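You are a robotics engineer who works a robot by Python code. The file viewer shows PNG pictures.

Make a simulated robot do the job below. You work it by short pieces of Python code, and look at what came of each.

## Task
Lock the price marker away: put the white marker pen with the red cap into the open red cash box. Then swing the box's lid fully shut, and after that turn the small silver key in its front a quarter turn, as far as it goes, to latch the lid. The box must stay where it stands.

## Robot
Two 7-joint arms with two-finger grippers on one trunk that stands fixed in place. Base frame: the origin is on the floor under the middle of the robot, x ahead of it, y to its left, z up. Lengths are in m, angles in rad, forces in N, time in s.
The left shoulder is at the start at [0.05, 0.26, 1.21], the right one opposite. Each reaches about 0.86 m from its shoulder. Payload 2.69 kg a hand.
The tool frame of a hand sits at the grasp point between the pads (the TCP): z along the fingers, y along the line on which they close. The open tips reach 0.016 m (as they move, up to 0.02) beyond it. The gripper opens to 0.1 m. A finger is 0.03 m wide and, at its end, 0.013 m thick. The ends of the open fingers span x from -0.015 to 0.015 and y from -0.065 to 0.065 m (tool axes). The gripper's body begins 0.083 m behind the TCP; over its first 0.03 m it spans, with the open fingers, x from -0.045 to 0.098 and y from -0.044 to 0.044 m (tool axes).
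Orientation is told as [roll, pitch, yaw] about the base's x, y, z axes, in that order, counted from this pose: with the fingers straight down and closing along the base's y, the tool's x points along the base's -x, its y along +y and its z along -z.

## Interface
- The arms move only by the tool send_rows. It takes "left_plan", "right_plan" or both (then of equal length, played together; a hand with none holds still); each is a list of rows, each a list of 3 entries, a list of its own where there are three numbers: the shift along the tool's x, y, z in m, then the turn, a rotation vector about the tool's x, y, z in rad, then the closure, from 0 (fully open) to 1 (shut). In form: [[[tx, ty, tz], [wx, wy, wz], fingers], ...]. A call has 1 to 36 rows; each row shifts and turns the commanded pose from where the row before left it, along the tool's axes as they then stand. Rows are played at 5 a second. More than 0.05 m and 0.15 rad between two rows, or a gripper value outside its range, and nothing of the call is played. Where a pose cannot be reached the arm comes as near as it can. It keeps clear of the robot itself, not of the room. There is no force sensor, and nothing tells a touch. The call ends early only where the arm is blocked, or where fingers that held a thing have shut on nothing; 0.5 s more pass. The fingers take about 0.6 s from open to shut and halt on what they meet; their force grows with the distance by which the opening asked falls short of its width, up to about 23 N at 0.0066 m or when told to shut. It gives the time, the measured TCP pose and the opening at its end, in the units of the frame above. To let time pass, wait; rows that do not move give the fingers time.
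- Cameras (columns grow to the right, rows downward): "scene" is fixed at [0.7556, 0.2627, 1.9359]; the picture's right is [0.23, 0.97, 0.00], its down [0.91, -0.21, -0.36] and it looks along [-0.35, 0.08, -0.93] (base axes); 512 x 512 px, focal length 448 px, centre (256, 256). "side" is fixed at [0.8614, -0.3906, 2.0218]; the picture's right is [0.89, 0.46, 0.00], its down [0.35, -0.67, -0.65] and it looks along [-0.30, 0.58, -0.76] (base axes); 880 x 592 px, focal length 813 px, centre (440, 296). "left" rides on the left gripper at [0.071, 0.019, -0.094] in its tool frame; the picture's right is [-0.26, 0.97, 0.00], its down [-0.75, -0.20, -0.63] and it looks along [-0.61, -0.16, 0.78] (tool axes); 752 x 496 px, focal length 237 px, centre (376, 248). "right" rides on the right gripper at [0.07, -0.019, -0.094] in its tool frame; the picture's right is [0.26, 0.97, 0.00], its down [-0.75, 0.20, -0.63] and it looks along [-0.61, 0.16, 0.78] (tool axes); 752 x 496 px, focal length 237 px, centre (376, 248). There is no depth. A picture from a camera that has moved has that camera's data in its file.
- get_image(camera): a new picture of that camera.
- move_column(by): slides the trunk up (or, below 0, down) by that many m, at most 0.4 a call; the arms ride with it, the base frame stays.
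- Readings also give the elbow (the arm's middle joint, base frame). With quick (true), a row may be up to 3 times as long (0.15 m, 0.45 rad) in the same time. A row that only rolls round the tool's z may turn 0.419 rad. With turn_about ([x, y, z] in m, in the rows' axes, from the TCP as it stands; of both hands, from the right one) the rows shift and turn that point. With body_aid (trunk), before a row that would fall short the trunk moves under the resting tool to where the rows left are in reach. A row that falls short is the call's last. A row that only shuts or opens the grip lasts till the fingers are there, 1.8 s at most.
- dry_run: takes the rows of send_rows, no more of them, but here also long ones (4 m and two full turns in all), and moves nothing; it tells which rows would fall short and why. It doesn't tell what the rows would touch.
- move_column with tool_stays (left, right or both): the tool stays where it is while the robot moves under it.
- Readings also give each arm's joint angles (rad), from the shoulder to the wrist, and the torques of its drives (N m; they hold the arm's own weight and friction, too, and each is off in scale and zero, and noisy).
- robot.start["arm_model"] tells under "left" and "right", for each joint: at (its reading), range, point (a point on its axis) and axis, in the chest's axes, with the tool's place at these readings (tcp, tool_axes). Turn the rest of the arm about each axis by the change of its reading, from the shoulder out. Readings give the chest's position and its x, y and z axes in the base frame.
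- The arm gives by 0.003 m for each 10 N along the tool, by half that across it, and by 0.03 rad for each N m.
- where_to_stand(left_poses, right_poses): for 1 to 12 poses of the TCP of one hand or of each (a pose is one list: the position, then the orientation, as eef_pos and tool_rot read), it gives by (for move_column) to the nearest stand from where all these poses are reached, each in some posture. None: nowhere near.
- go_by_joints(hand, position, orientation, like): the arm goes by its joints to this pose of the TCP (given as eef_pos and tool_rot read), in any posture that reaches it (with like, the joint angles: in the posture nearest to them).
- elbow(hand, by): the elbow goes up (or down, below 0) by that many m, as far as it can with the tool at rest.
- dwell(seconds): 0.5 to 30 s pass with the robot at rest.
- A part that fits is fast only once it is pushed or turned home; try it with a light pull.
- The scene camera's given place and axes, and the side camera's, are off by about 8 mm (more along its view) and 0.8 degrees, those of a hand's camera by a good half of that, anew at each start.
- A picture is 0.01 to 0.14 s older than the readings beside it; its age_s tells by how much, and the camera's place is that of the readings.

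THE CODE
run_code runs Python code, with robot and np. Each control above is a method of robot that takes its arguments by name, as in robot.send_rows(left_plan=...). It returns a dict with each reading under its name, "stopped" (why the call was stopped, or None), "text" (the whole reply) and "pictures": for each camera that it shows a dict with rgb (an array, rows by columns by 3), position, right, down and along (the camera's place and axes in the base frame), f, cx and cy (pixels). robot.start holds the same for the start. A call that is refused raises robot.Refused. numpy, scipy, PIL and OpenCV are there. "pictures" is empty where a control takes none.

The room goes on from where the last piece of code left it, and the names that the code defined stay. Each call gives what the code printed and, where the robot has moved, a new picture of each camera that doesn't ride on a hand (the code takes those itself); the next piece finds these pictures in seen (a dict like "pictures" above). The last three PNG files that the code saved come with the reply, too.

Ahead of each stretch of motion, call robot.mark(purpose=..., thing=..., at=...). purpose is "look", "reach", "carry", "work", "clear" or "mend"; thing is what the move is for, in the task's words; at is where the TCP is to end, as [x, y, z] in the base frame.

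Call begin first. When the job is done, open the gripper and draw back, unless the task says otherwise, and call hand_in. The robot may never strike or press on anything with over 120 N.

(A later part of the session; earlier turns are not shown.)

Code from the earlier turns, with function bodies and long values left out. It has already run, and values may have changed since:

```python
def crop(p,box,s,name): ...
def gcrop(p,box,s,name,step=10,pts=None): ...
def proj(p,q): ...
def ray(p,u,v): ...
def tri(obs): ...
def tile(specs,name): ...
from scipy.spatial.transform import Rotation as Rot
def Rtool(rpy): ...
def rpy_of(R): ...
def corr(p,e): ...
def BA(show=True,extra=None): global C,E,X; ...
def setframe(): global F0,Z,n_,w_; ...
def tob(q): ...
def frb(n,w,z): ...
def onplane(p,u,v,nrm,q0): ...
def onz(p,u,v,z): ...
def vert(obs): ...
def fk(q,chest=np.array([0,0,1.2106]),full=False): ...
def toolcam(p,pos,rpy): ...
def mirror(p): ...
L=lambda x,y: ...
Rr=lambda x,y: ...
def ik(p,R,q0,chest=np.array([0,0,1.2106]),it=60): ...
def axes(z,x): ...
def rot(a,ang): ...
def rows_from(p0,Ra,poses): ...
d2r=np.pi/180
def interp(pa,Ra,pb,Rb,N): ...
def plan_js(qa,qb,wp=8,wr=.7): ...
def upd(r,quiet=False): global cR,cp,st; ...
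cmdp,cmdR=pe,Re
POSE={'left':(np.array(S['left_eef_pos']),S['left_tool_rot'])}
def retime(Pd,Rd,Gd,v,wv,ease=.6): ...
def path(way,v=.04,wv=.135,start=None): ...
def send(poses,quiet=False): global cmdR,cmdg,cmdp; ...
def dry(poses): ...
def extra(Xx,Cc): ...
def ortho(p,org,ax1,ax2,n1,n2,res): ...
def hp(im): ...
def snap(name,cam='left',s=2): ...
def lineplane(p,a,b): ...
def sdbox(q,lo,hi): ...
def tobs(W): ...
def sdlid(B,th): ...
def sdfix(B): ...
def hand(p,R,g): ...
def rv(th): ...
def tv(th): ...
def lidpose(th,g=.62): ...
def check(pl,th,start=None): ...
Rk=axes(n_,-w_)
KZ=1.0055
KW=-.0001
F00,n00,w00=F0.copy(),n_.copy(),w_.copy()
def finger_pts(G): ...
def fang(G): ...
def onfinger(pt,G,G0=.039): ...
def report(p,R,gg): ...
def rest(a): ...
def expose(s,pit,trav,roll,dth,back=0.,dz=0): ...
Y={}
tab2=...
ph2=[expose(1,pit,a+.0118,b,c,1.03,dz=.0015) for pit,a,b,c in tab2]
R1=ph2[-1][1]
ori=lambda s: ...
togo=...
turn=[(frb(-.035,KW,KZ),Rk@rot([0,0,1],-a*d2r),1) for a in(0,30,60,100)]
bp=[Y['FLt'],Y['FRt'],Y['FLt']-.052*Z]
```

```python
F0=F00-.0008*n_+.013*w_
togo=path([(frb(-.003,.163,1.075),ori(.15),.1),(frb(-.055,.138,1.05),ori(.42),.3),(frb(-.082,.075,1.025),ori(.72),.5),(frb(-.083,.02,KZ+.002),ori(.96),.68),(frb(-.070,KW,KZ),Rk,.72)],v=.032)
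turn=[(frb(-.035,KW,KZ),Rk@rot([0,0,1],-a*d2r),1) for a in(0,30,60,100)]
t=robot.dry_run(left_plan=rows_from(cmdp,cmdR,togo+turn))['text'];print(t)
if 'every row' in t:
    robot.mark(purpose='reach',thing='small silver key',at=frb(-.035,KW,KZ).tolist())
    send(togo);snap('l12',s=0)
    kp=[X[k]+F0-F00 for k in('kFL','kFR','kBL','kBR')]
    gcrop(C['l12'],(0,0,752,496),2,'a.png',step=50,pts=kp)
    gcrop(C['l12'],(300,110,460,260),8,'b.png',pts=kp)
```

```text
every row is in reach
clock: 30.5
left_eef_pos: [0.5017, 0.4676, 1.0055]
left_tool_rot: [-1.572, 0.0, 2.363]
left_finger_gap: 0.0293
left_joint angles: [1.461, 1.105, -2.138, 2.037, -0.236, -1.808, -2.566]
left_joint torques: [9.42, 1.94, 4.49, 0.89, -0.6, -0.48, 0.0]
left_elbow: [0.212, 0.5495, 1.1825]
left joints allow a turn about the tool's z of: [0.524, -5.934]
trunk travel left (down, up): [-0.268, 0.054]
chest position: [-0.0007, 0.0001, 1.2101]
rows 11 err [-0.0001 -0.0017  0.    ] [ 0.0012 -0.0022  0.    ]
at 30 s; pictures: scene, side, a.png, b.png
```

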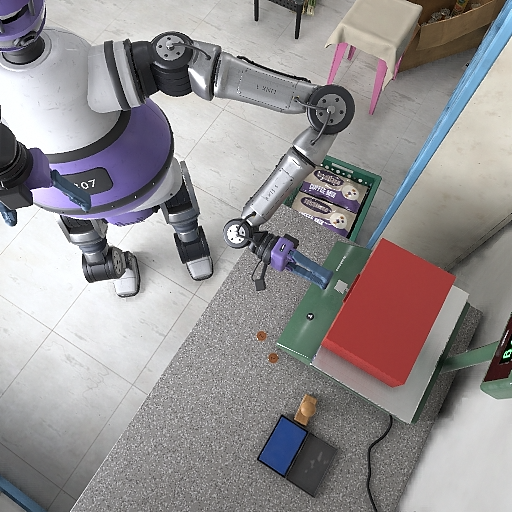

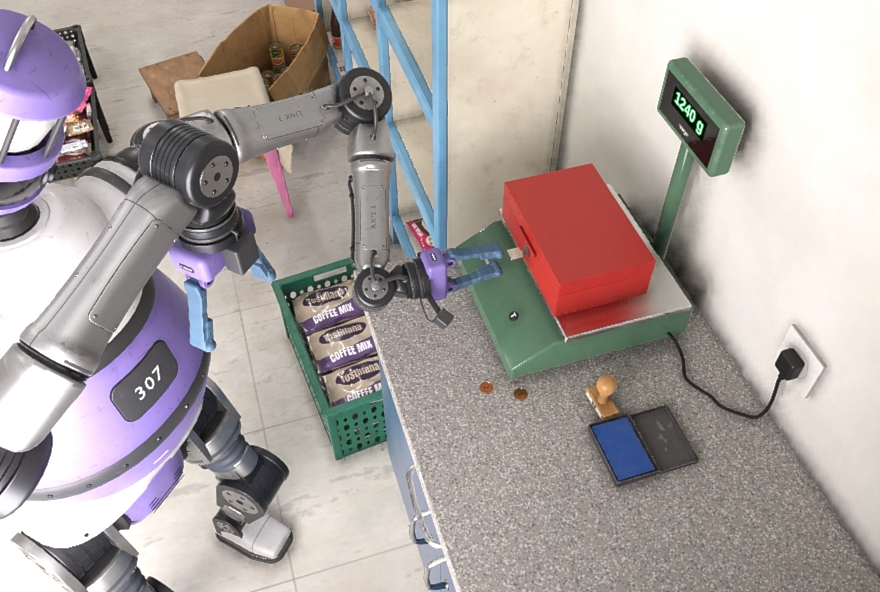

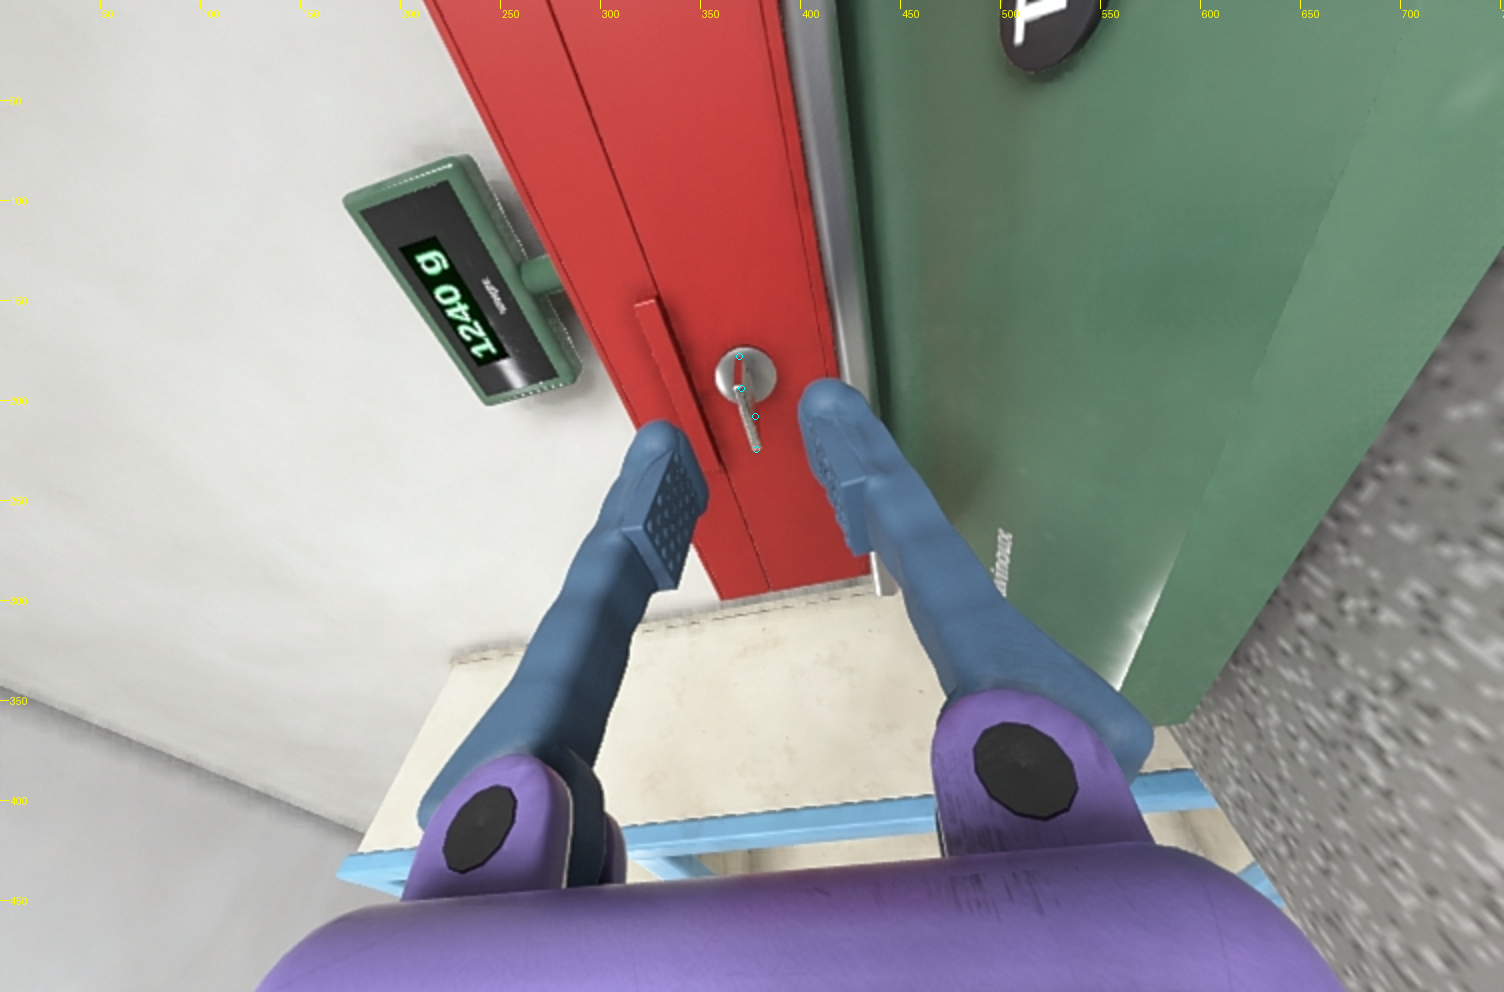

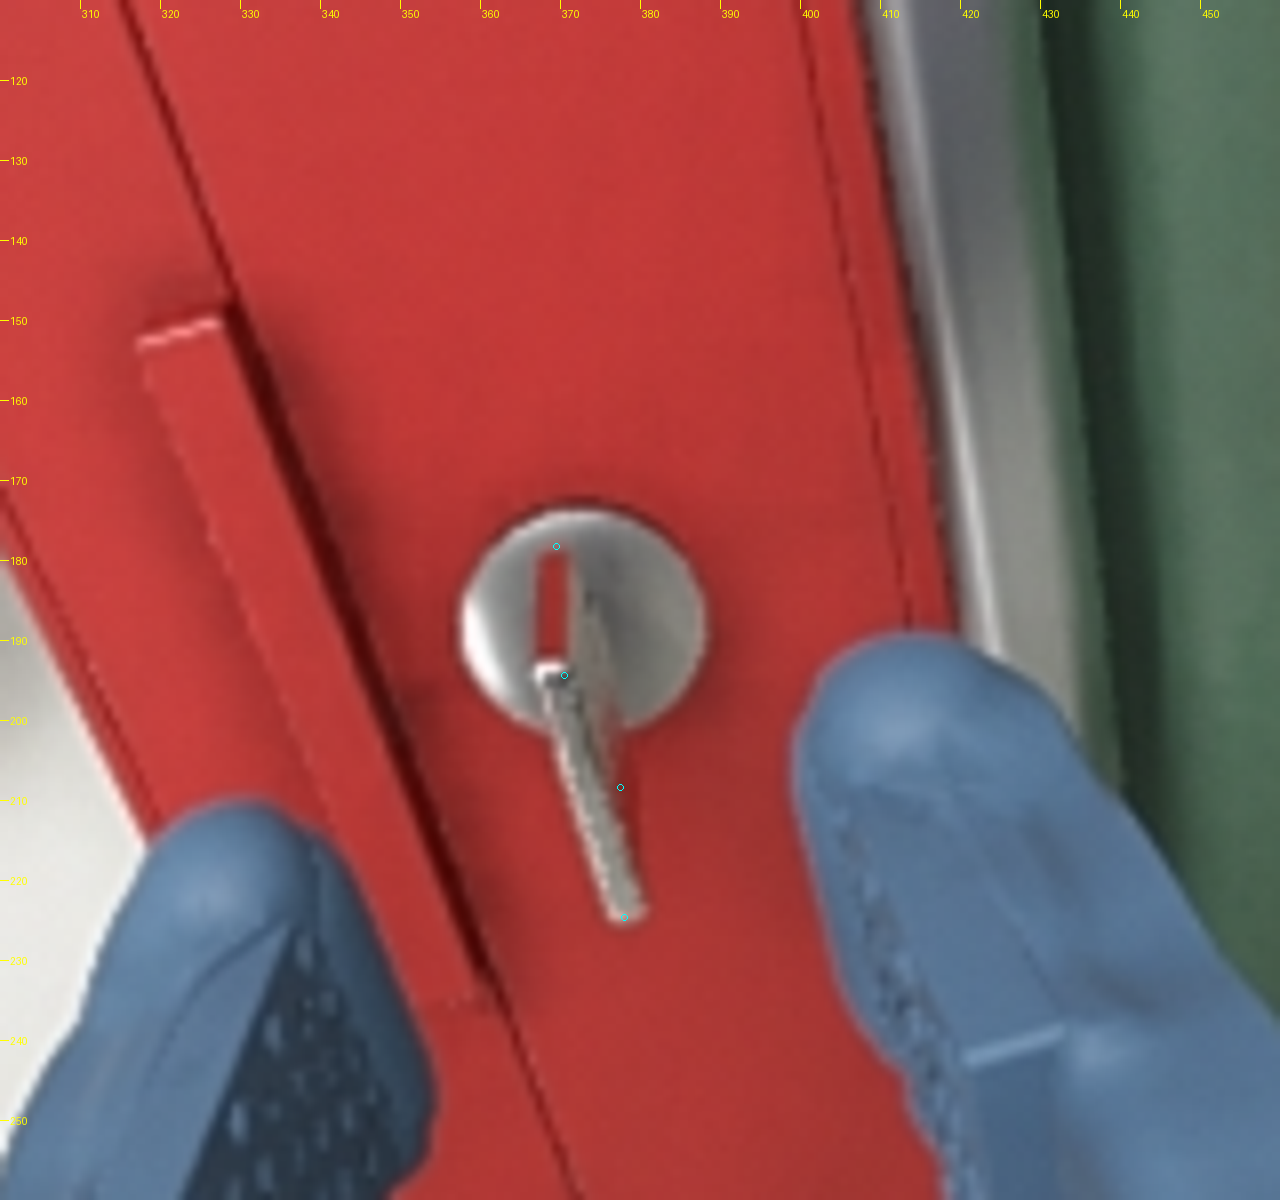

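```python
snap('side12','side',0);snap('scene12','scene',0);snap('right12','right',0)
for nm,uv,nn in[('FR',(300+552/8,110+668/8),-.035),('FL',(300+627/8,110+918/8),-.035),('BR',(300+554/8,110+552/8),-.014),('lock',(300+584/8,110+624/8),-.002)]:
    print(nm,tob(onplane(C['l12'],*uv,n_,frb(nn,0,0))))
print(tob(cp))
T12=toolcam(C['l12'],*POSE['l12'])
for a,b in[((300+915/8,110+632/8),(300+243/8,110+798/8)),((300+965/8,110+1060/8),(642/2,527/2))]:
    print(tri([(T12,*a),(mirror(T12),*b)]))
tp=[cp+cR@np.array([x,y,.0125]) for x in(-.015,0,.015) for y in(-.021,.021)]
tile([(C['scene12'],(295,250,365,310),10,tp+kp),(C['side12'],(470,225,540,285),10,tp+kp)],'a.png')
gcrop(C['right12'],(520,205,610,285),10,'b.png',pts=tp+kp)
```

```text
FR [-0.035  -0.0116  1.0065]
FL [-0.035   0.0114  1.0068]
BR [-0.014  -0.0119  1.0067]
lock [-0.002   0.0003  1.0077]
[-0.0712 -0.0012  1.0055]
(array([0.009 , 0.0254, 0.0307]), [array([-0., -0.]), array([0., 0.])])
(array([ 0.0096,  0.0218, -0.0184]), [array([0. , 0.1]), array([-0. , -0.1])])
at 30 s; pictures: a.png, b.png
```

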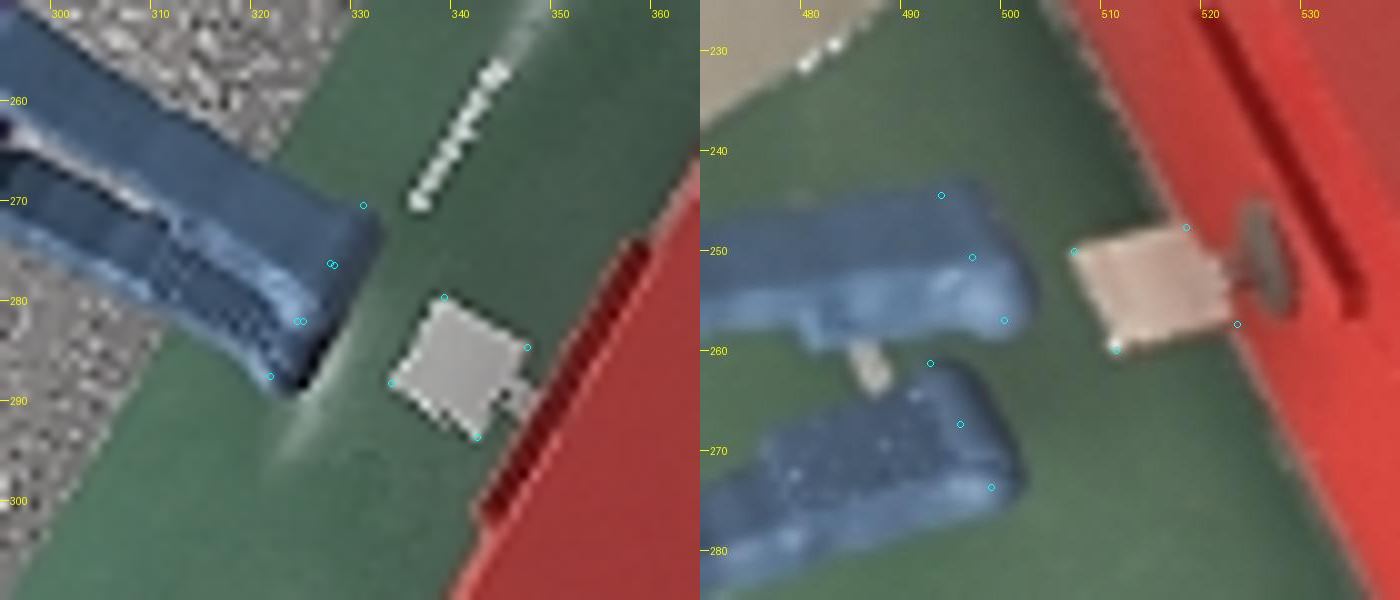

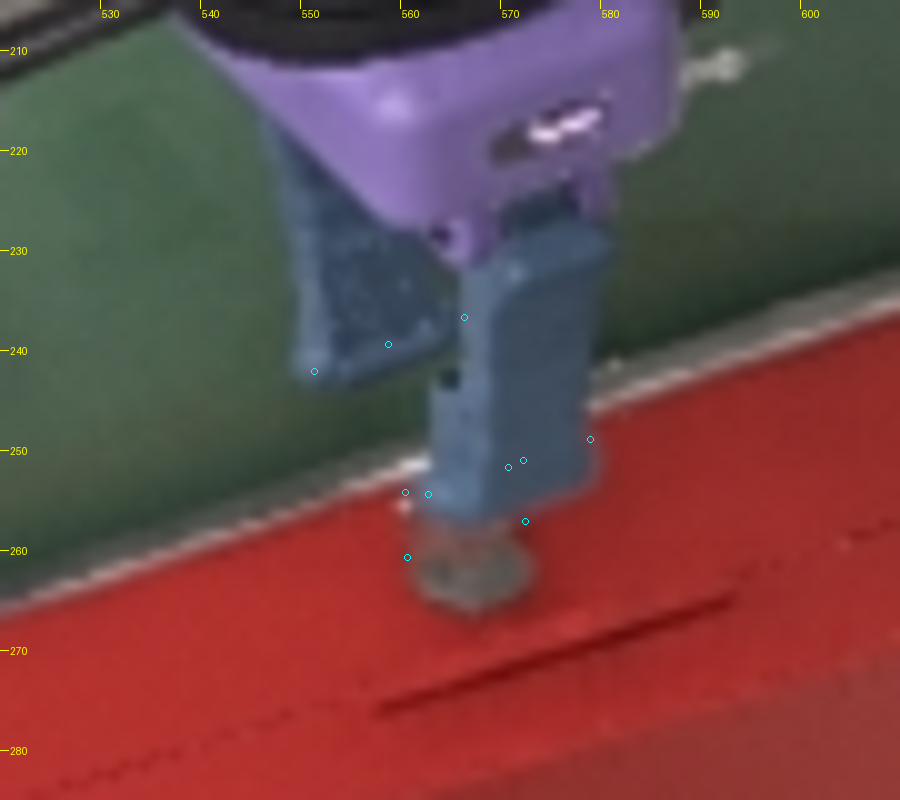

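```python
pk=frb(-.0335,.0003,1.0067)
pl=path([(pk,Rk,.82)],v=.016)+[(pk,Rk,1.)]
send(pl);snap('l13',s=0);print(tob(cp))
gcrop(C['l13'],(0,0,752,496),2,'a.png',step=50,pts=kp)
snap('side13','side',0);snap('scene13','scene',0)
tile([(C['scene13'],(295,250,365,310),10,kp),(C['side13'],(470,225,540,285),10,kp)],'b.png')
```

```text
clock: 32.3
left_eef_pos: [0.5284, 0.4943, 1.0051]
left_tool_rot: [-1.576, 0.002, 2.364]
left_finger_gap: 0.0029
left_joint angles: [1.477, 1.119, -2.122, 1.936, -0.227, -1.693, -2.566]
left_joint torques: [8.43, 0.44, 4.16, 0.94, -0.38, -0.32, 0.02]
left_elbow: [0.2102, 0.5494, 1.1814]
left joints allow a turn about the tool's z of: [0.524, -5.934]
trunk travel left (down, up): [-0.268, 0.054]
chest position: [-0.0008, 0.0001, 1.2102]
rows 5 err [ 0.0012 -0.0012 -0.0016] [ 0.0052 -0.0033 -0.002 ]
[-0.0335 -0.0014  1.0051]
at 32 s; pictures: scene, side, a.png, b.png
```

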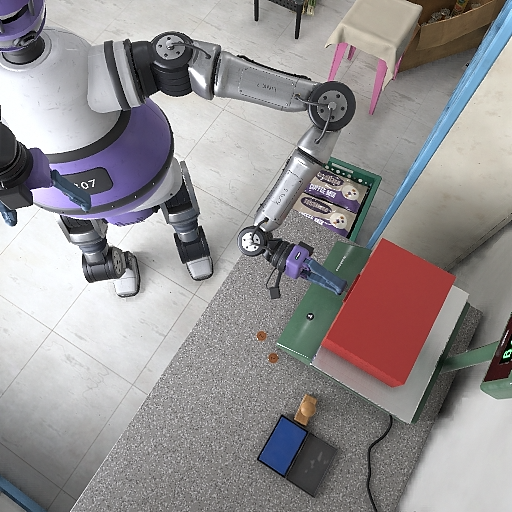

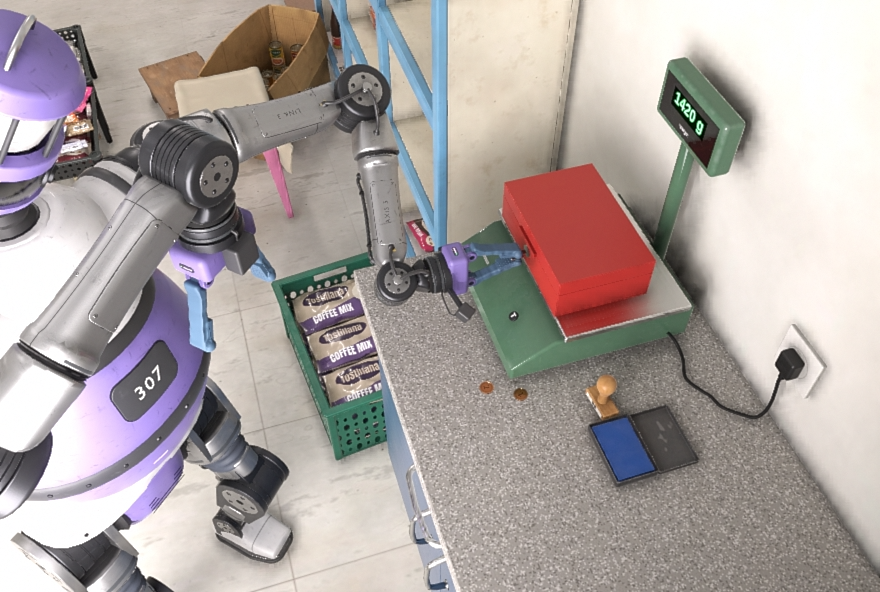

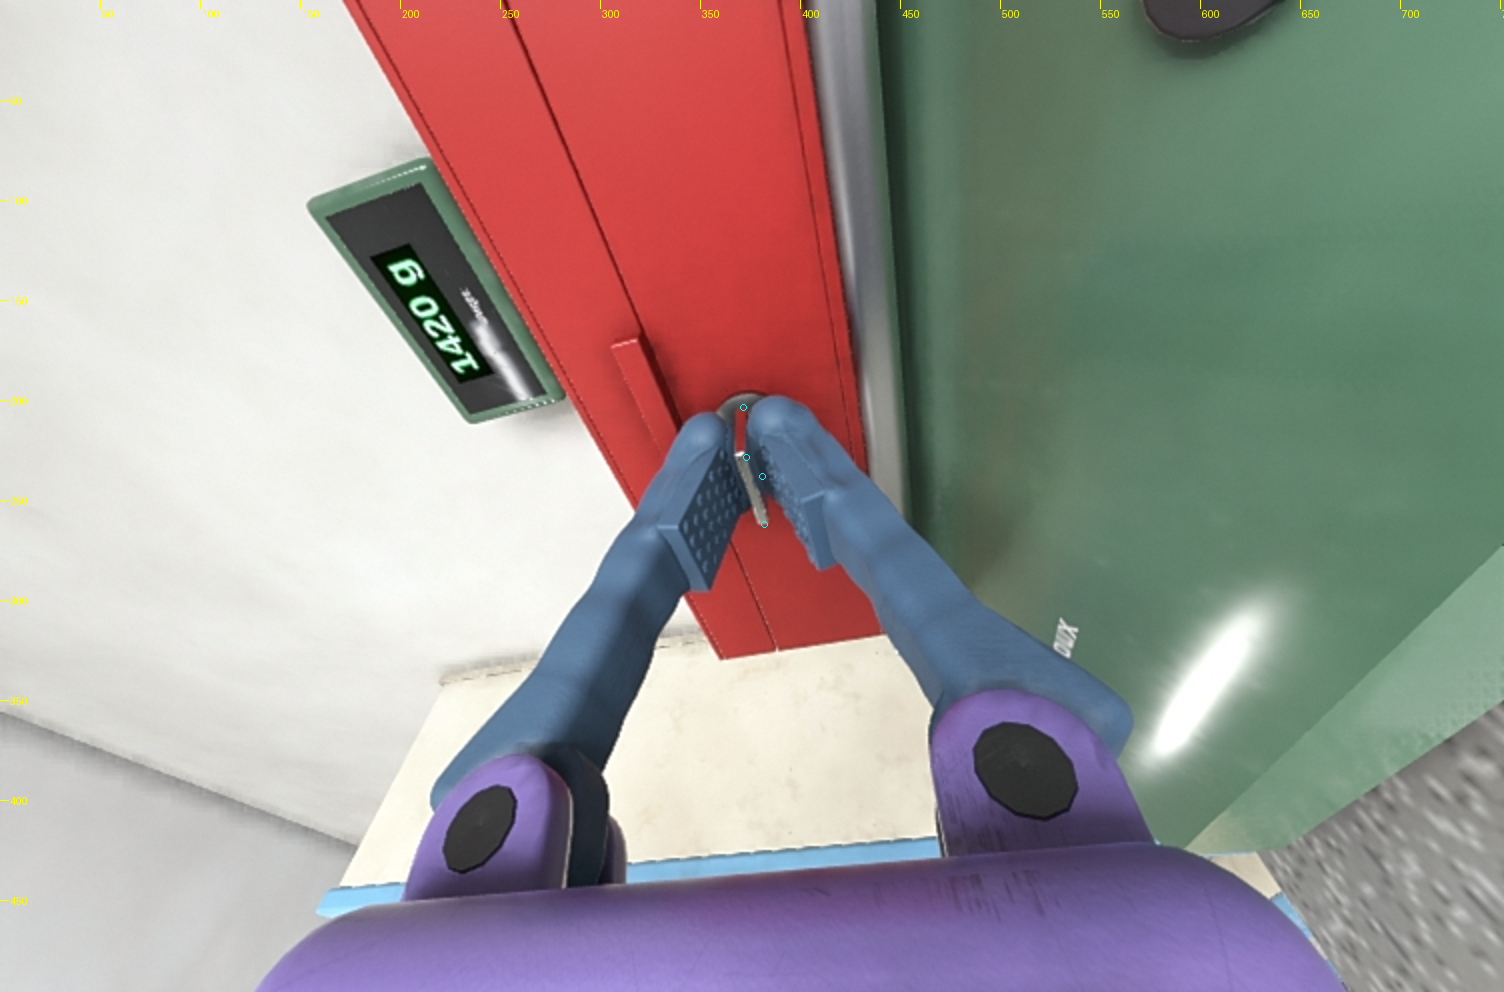

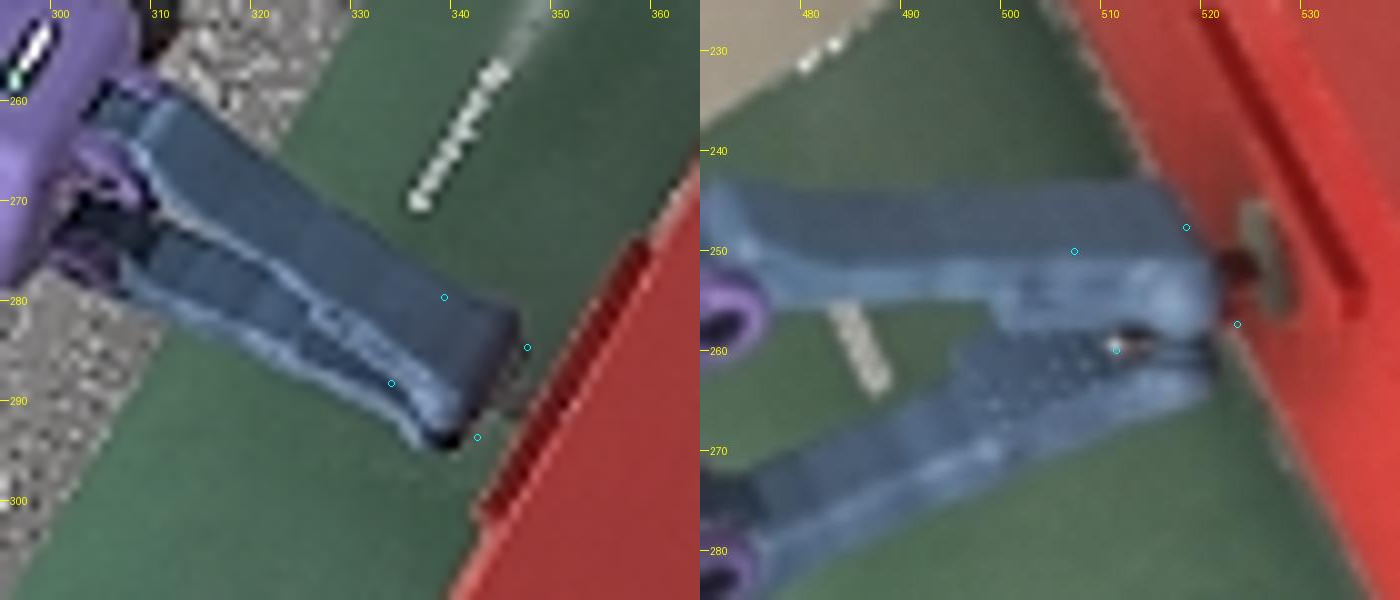

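```python
ax=pk+.0013*w_+.0005*Z
def kpose(a,g=1.):
    Rr_=rot(n_,-a*d2r);return ax+Rr_@(pk-ax),Rr_@Rk,g
robot.mark(purpose='work',thing='small silver key, turn it a quarter turn',at=kpose(93)[0].tolist())
send([kpose(a) for a in(4,11,20,30,40,50,60,69,77,83,88,91,93)])
snap('l14',s=0);print(tob(cp),Rot.from_matrix(Rk.T@cR).as_rotvec()/d2r)
gcrop(C['l14'],(0,0,752,496),2,'a.png',step=50,pts=kp)
snap('side14','side',0);snap('scene14','scene',0)
tile([(C['scene14'],(295,250,365,310),10,kp),(C['side14'],(470,225,540,285),10,kp)],'b.png')
```

```text
clock: 35.3
left_eef_pos: [0.5272, 0.4964, 1.0074]
left_tool_rot: [1.575, 1.529, -0.773]
left_finger_gap: 0.0037
left_joint angles: [1.211, 1.169, -1.792, 1.943, -0.319, -1.656, -1.075]
left_joint torques: [8.51, 2.88, 5.19, 1.55, -0.77, -0.32, 0.27]
left_elbow: [0.1856, 0.5568, 1.1552]
left joints allow a turn about the tool's z of: [2.269, -5.411]
trunk travel left (down, up): [-0.268, 0.054]
chest position: [-0.0006, 0.0003, 1.2106]
rows 13 err [ 0.0007  0.0003 -0.0011] [0.0036 0.0003 0.0106]
[-0.0328  0.0009  1.0074] [  0.176   -0.1532 -92.3946]
at 35 s; pictures: scene, side, a.png, b.png
```

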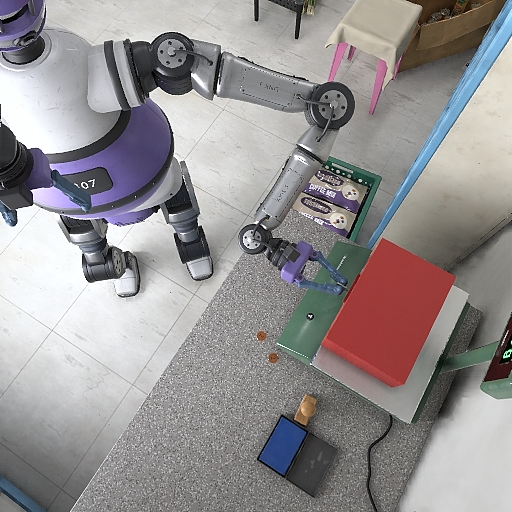

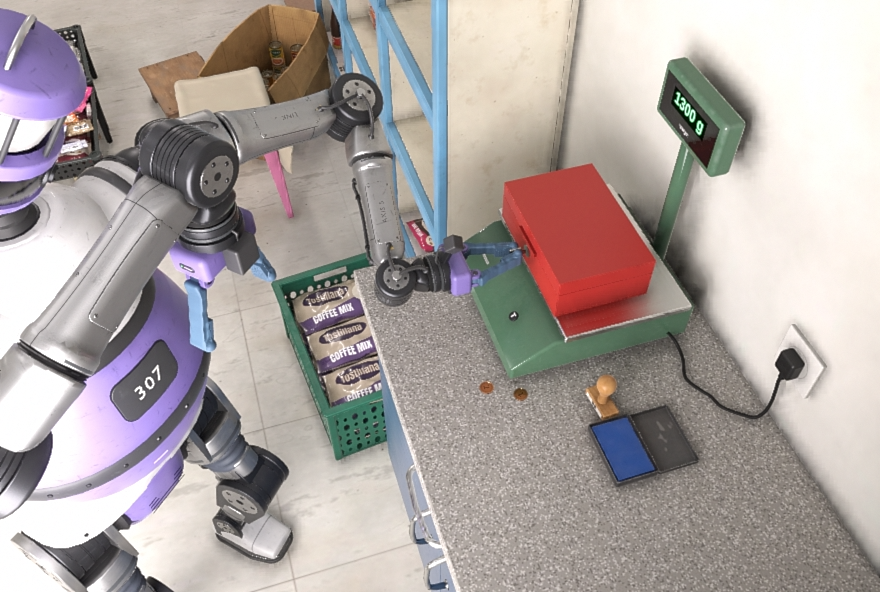

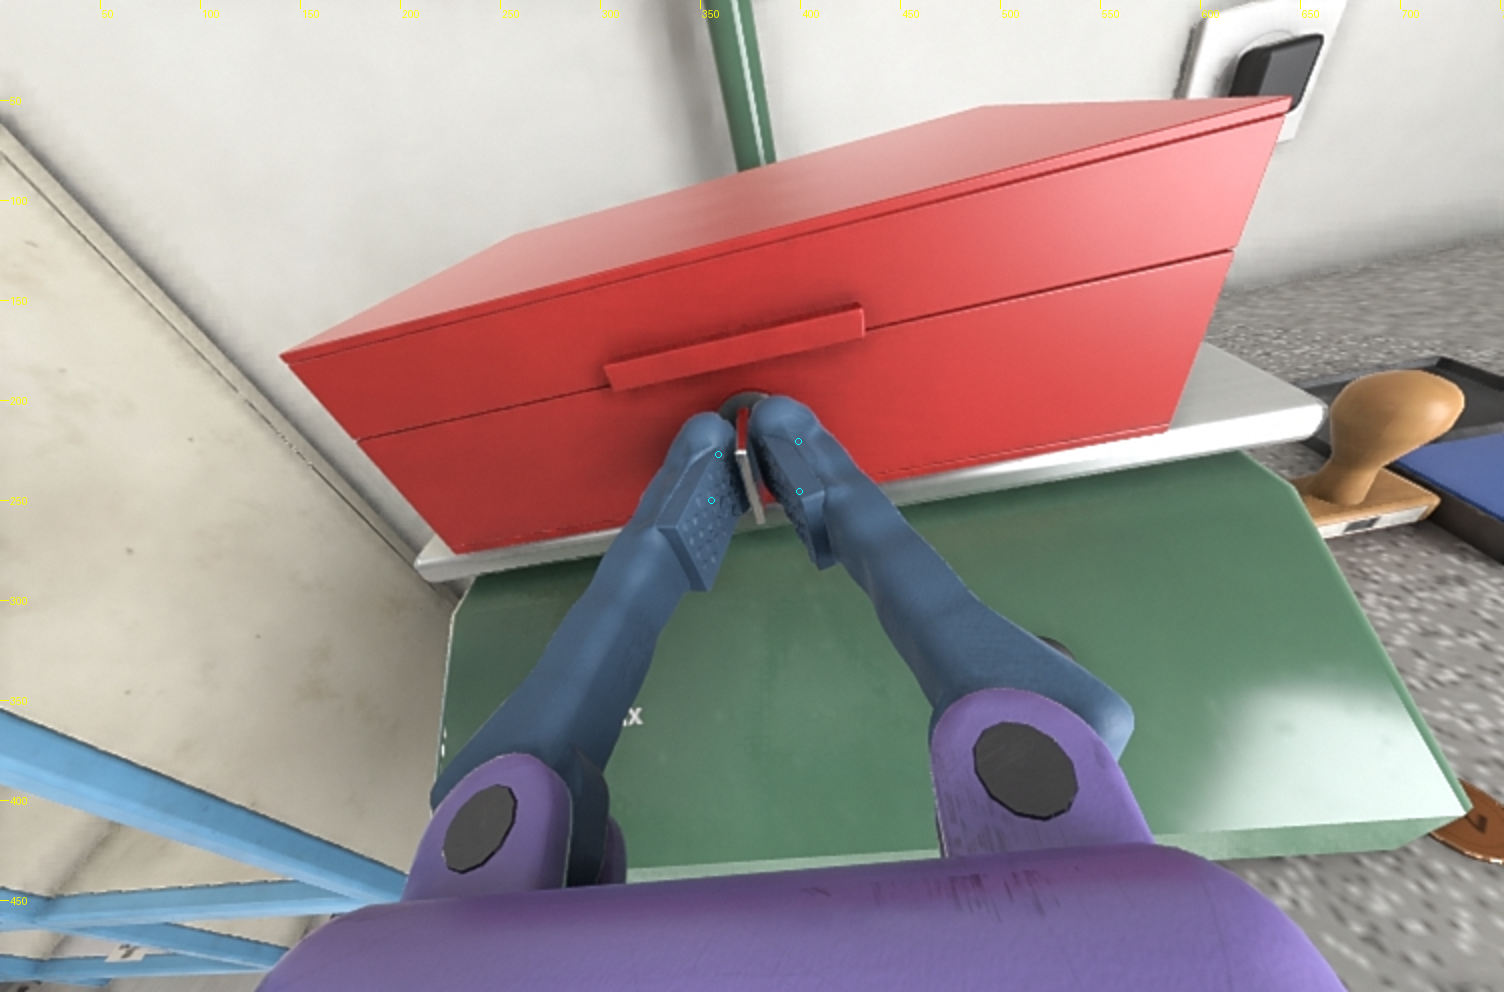

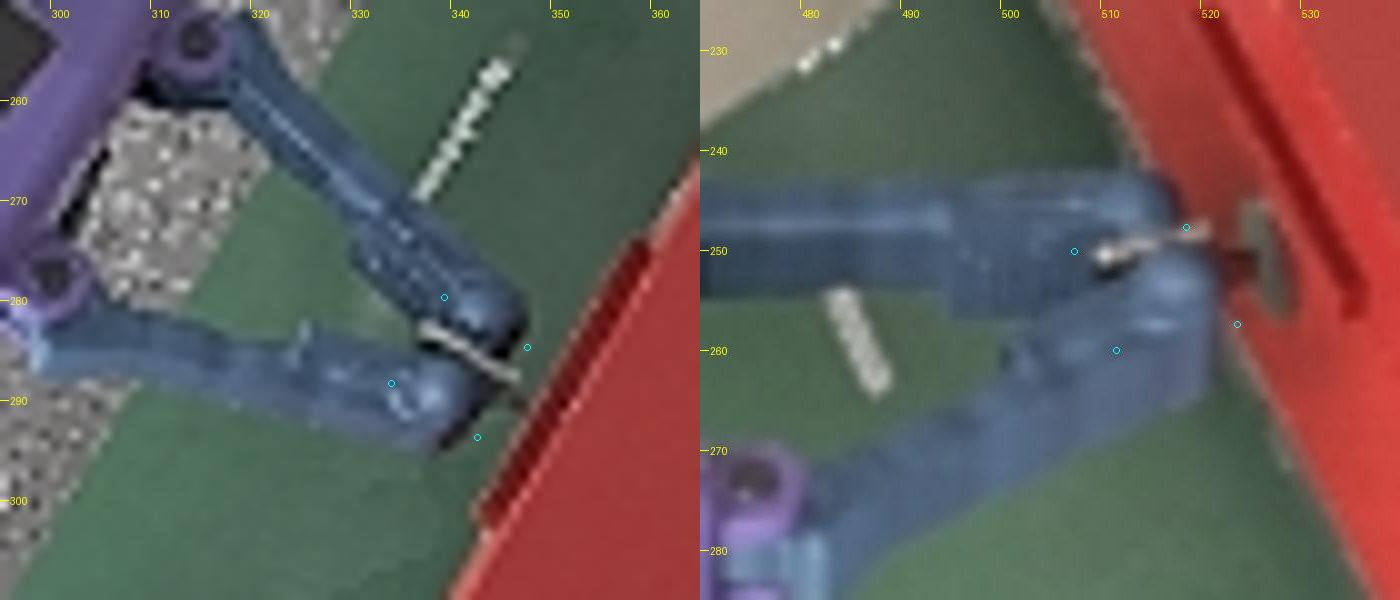

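```python
a=tob(onplane(C['l14'],742/2,452/2,n_,frb(-.035,0,0)));b=tob(onplane(C['l14'],760/2,522/2,n_,frb(-.035,0,0)))
ang=np.degrees(np.arctan2(a[2]-b[2],-(a[1]-b[1])));print(a,b,ang)
if ang>87:
    p1,R1,_=kpose(93)
    end=frb(-.15,.02,1.05)
    back=path([(p1-.035*n_,R1,.55),(end,R1,.3)],start=(p1,R1,.7),v=.03)
    t=robot.dry_run(left_plan=rows_from(cmdp,cmdR,back))['text'];print(t)
    if 'every row' in t:
        robot.mark(purpose='clear',thing='small silver key',at=end.tolist())
        send([(p1,R1,.7)]+back)
        snap('l15',s=0);gcrop(C['l15'],(200,80,560,320),4,'a.png',step=20)
        snap('side15','side',0);snap('scene15','scene',0);snap('right15','right',0)
        gcrop(C['side15'],(440,40,780,420),4,'b.png',step=20,pts=[X[k] for k in('FLt','FRt','FLb','FRb','HR','c1','c2','T')])
        tile([(C['scene15'],(295,250,365,310),10,None),(C['right15'],(530,225,600,285),10,None)],'c.png')
```

```text
[-0.035   0.0005  1.0202] [-0.035   0.0011  0.9975] 88.52468806033338
every row is in reach
clock: 38.1
left_eef_pos: [0.431, 0.4267, 1.0506]
left_tool_rot: [1.475, 1.518, -0.879]
left_finger_gap: 0.0699
left_joint angles: [1.204, 1.21, -1.819, 2.354, -0.374, -2.007, -1.176]
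left_joint torques: [6.73, 3.78, 3.84, 1.9, -0.68, -0.41, 0.01]
left_elbow: [0.171, 0.5613, 1.1584]
left joints allow a turn about the tool's z of: [1.745, -5.236]
trunk travel left (down, up): [-0.268, 0.054]
chest position: [0.0009, 0.001, 1.2111]
rows 8 err [-0.0002  0.0001  0.0006] [-0.0022 -0.0052 -0.0002]
at 38 s; pictures: scene, side, a.png, b.png, c.png
```

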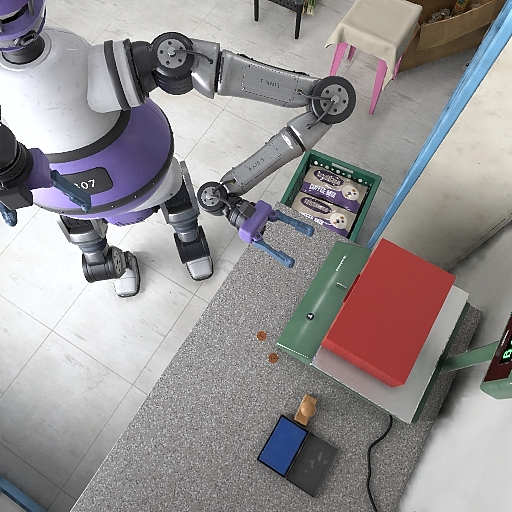

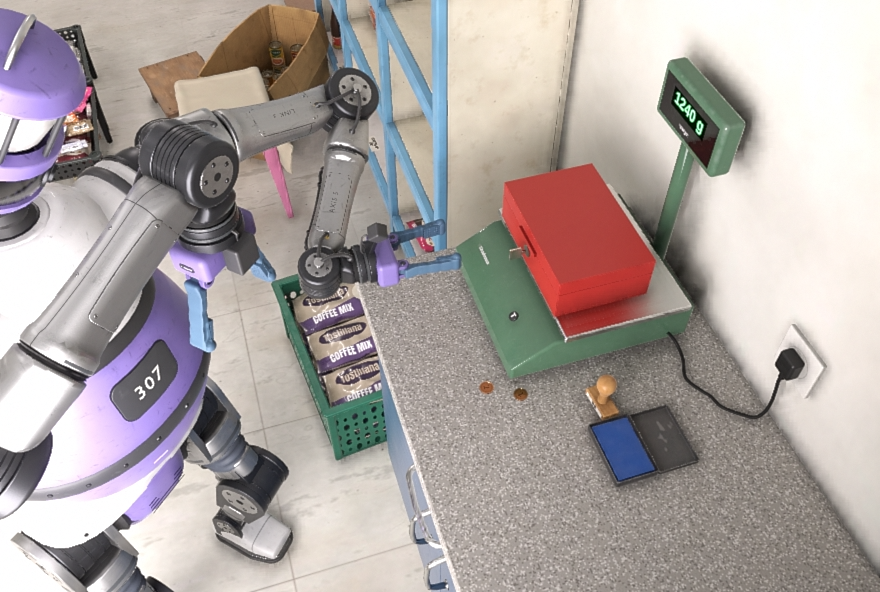

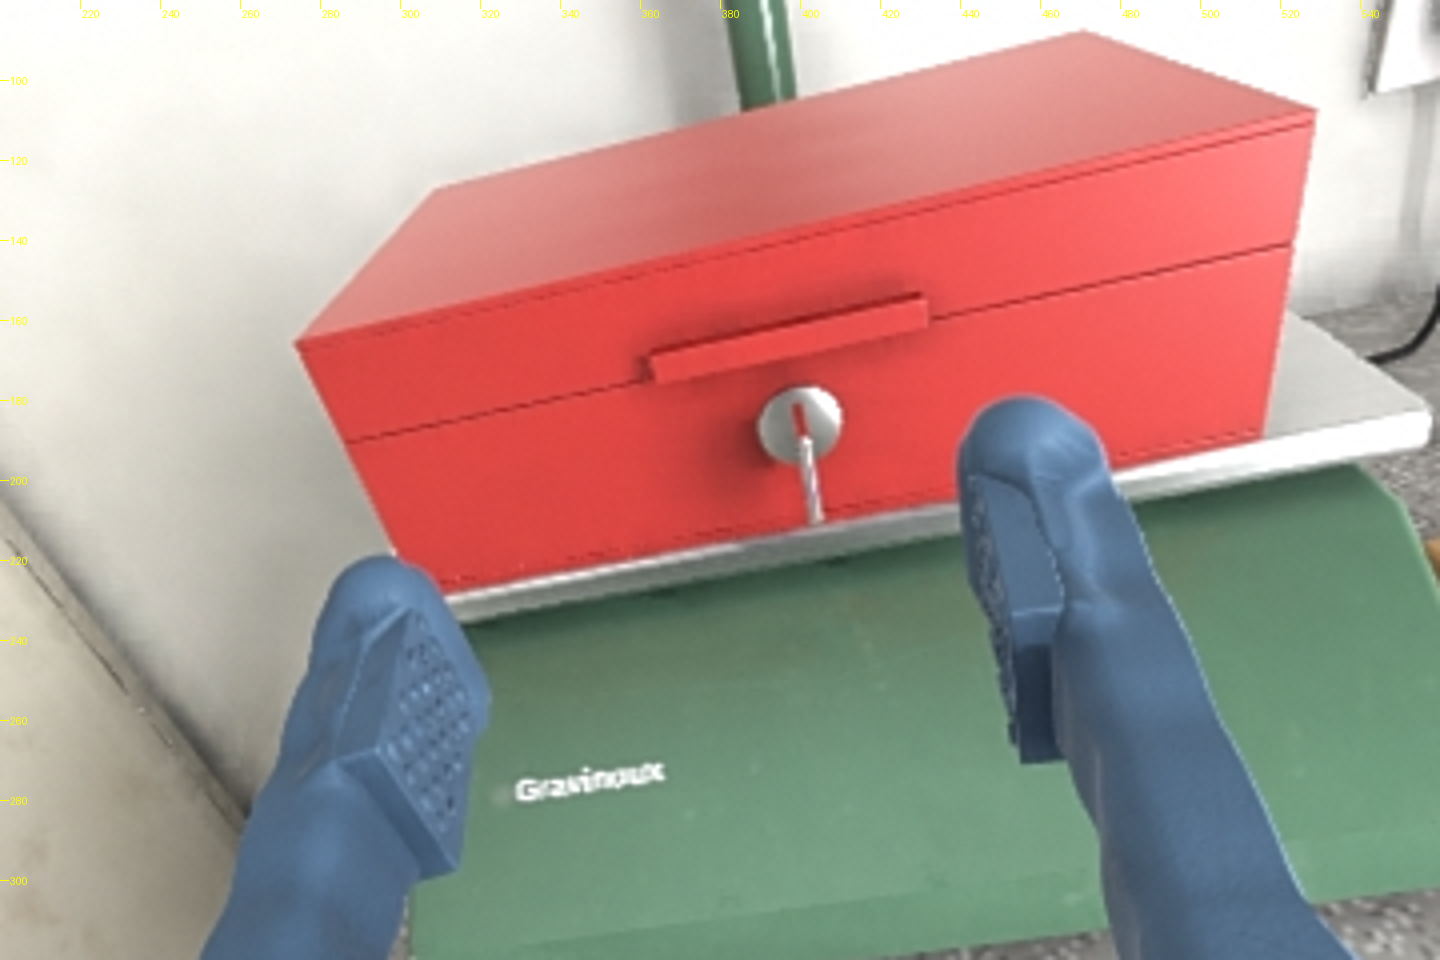

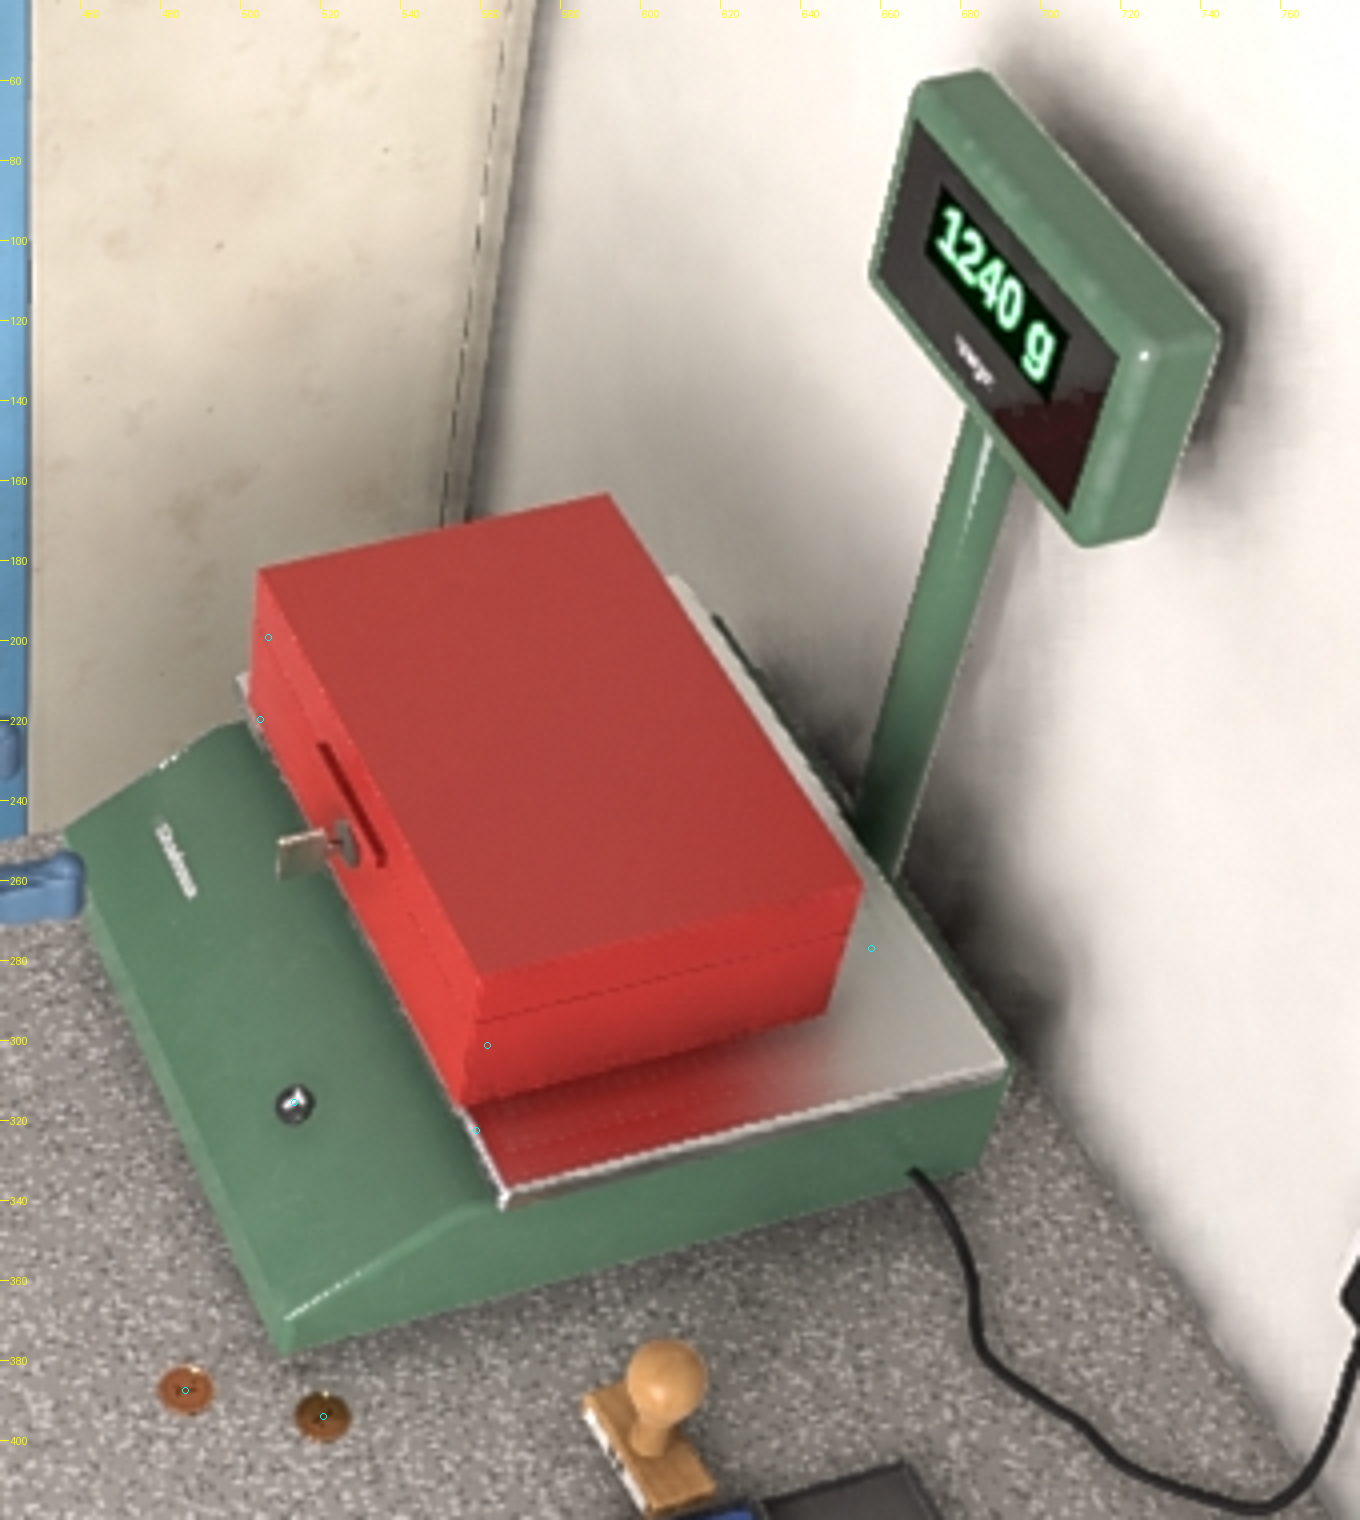

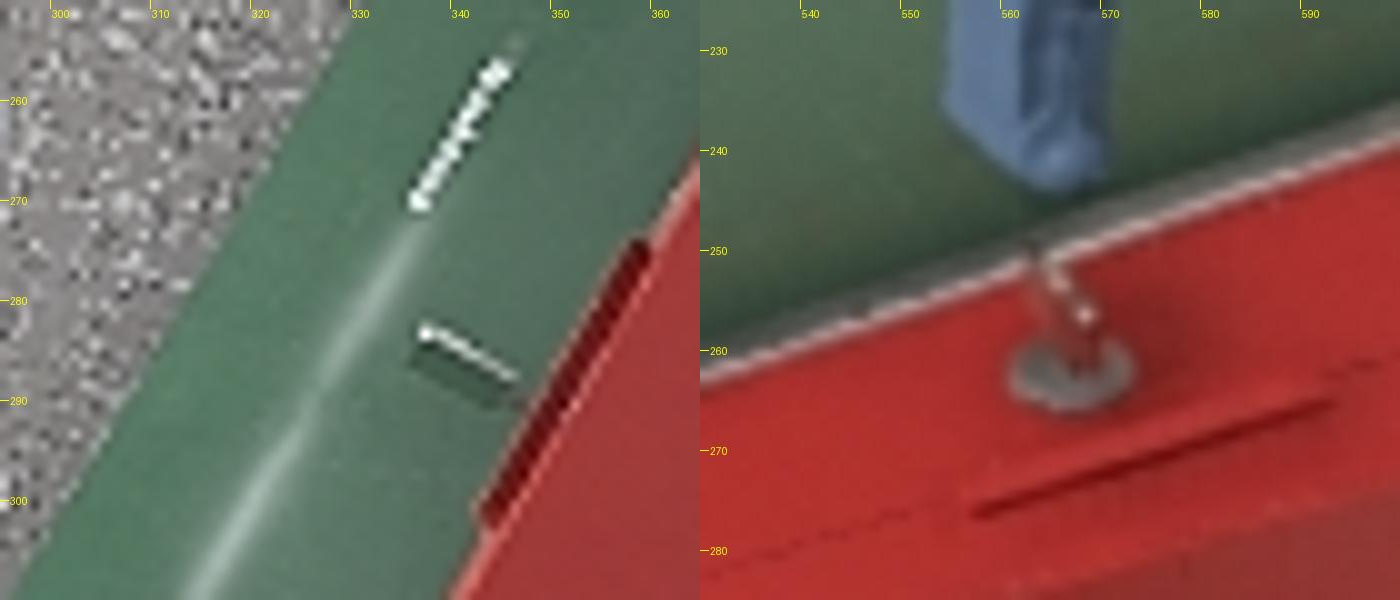

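```python
Q4=lambda x,y:(200+x/4,80+y/4)
a=tob(onplane(C['l15'],*Q4(805.5,441),n_,frb(-.035,0,0)));b=tob(onplane(C['l15'],*Q4(816.5,521),n_,frb(-.035,0,0)))
print('key angle',np.degrees(np.arctan2(a[2]-b[2],-(a[1]-b[1]))))
for k,o in dict(FRt=[('l15',*Q4(1292,243)),('side15',440+475/4,40+1023/4)],FRb=[('l15',*Q4(1264,437)),('side15',440+463/4,40+1108/4)]).items():
    q,r=tri([(C[v],x,y) for v,x,y in o]);print(k,q-X[k],np.linalg.norm((q-X[k])[:2]))
```

```text
key angle 88.88400172896368
FRt [-0.009   0.0109  0.0004] 0.014127733941852048
FRb [-0.0095  0.0111 -0.0003] 0.014637993431700285
at 38 s; pictures: none, as the robot has not moved
```

Request:
hand_in()

```text
Handed in.
```

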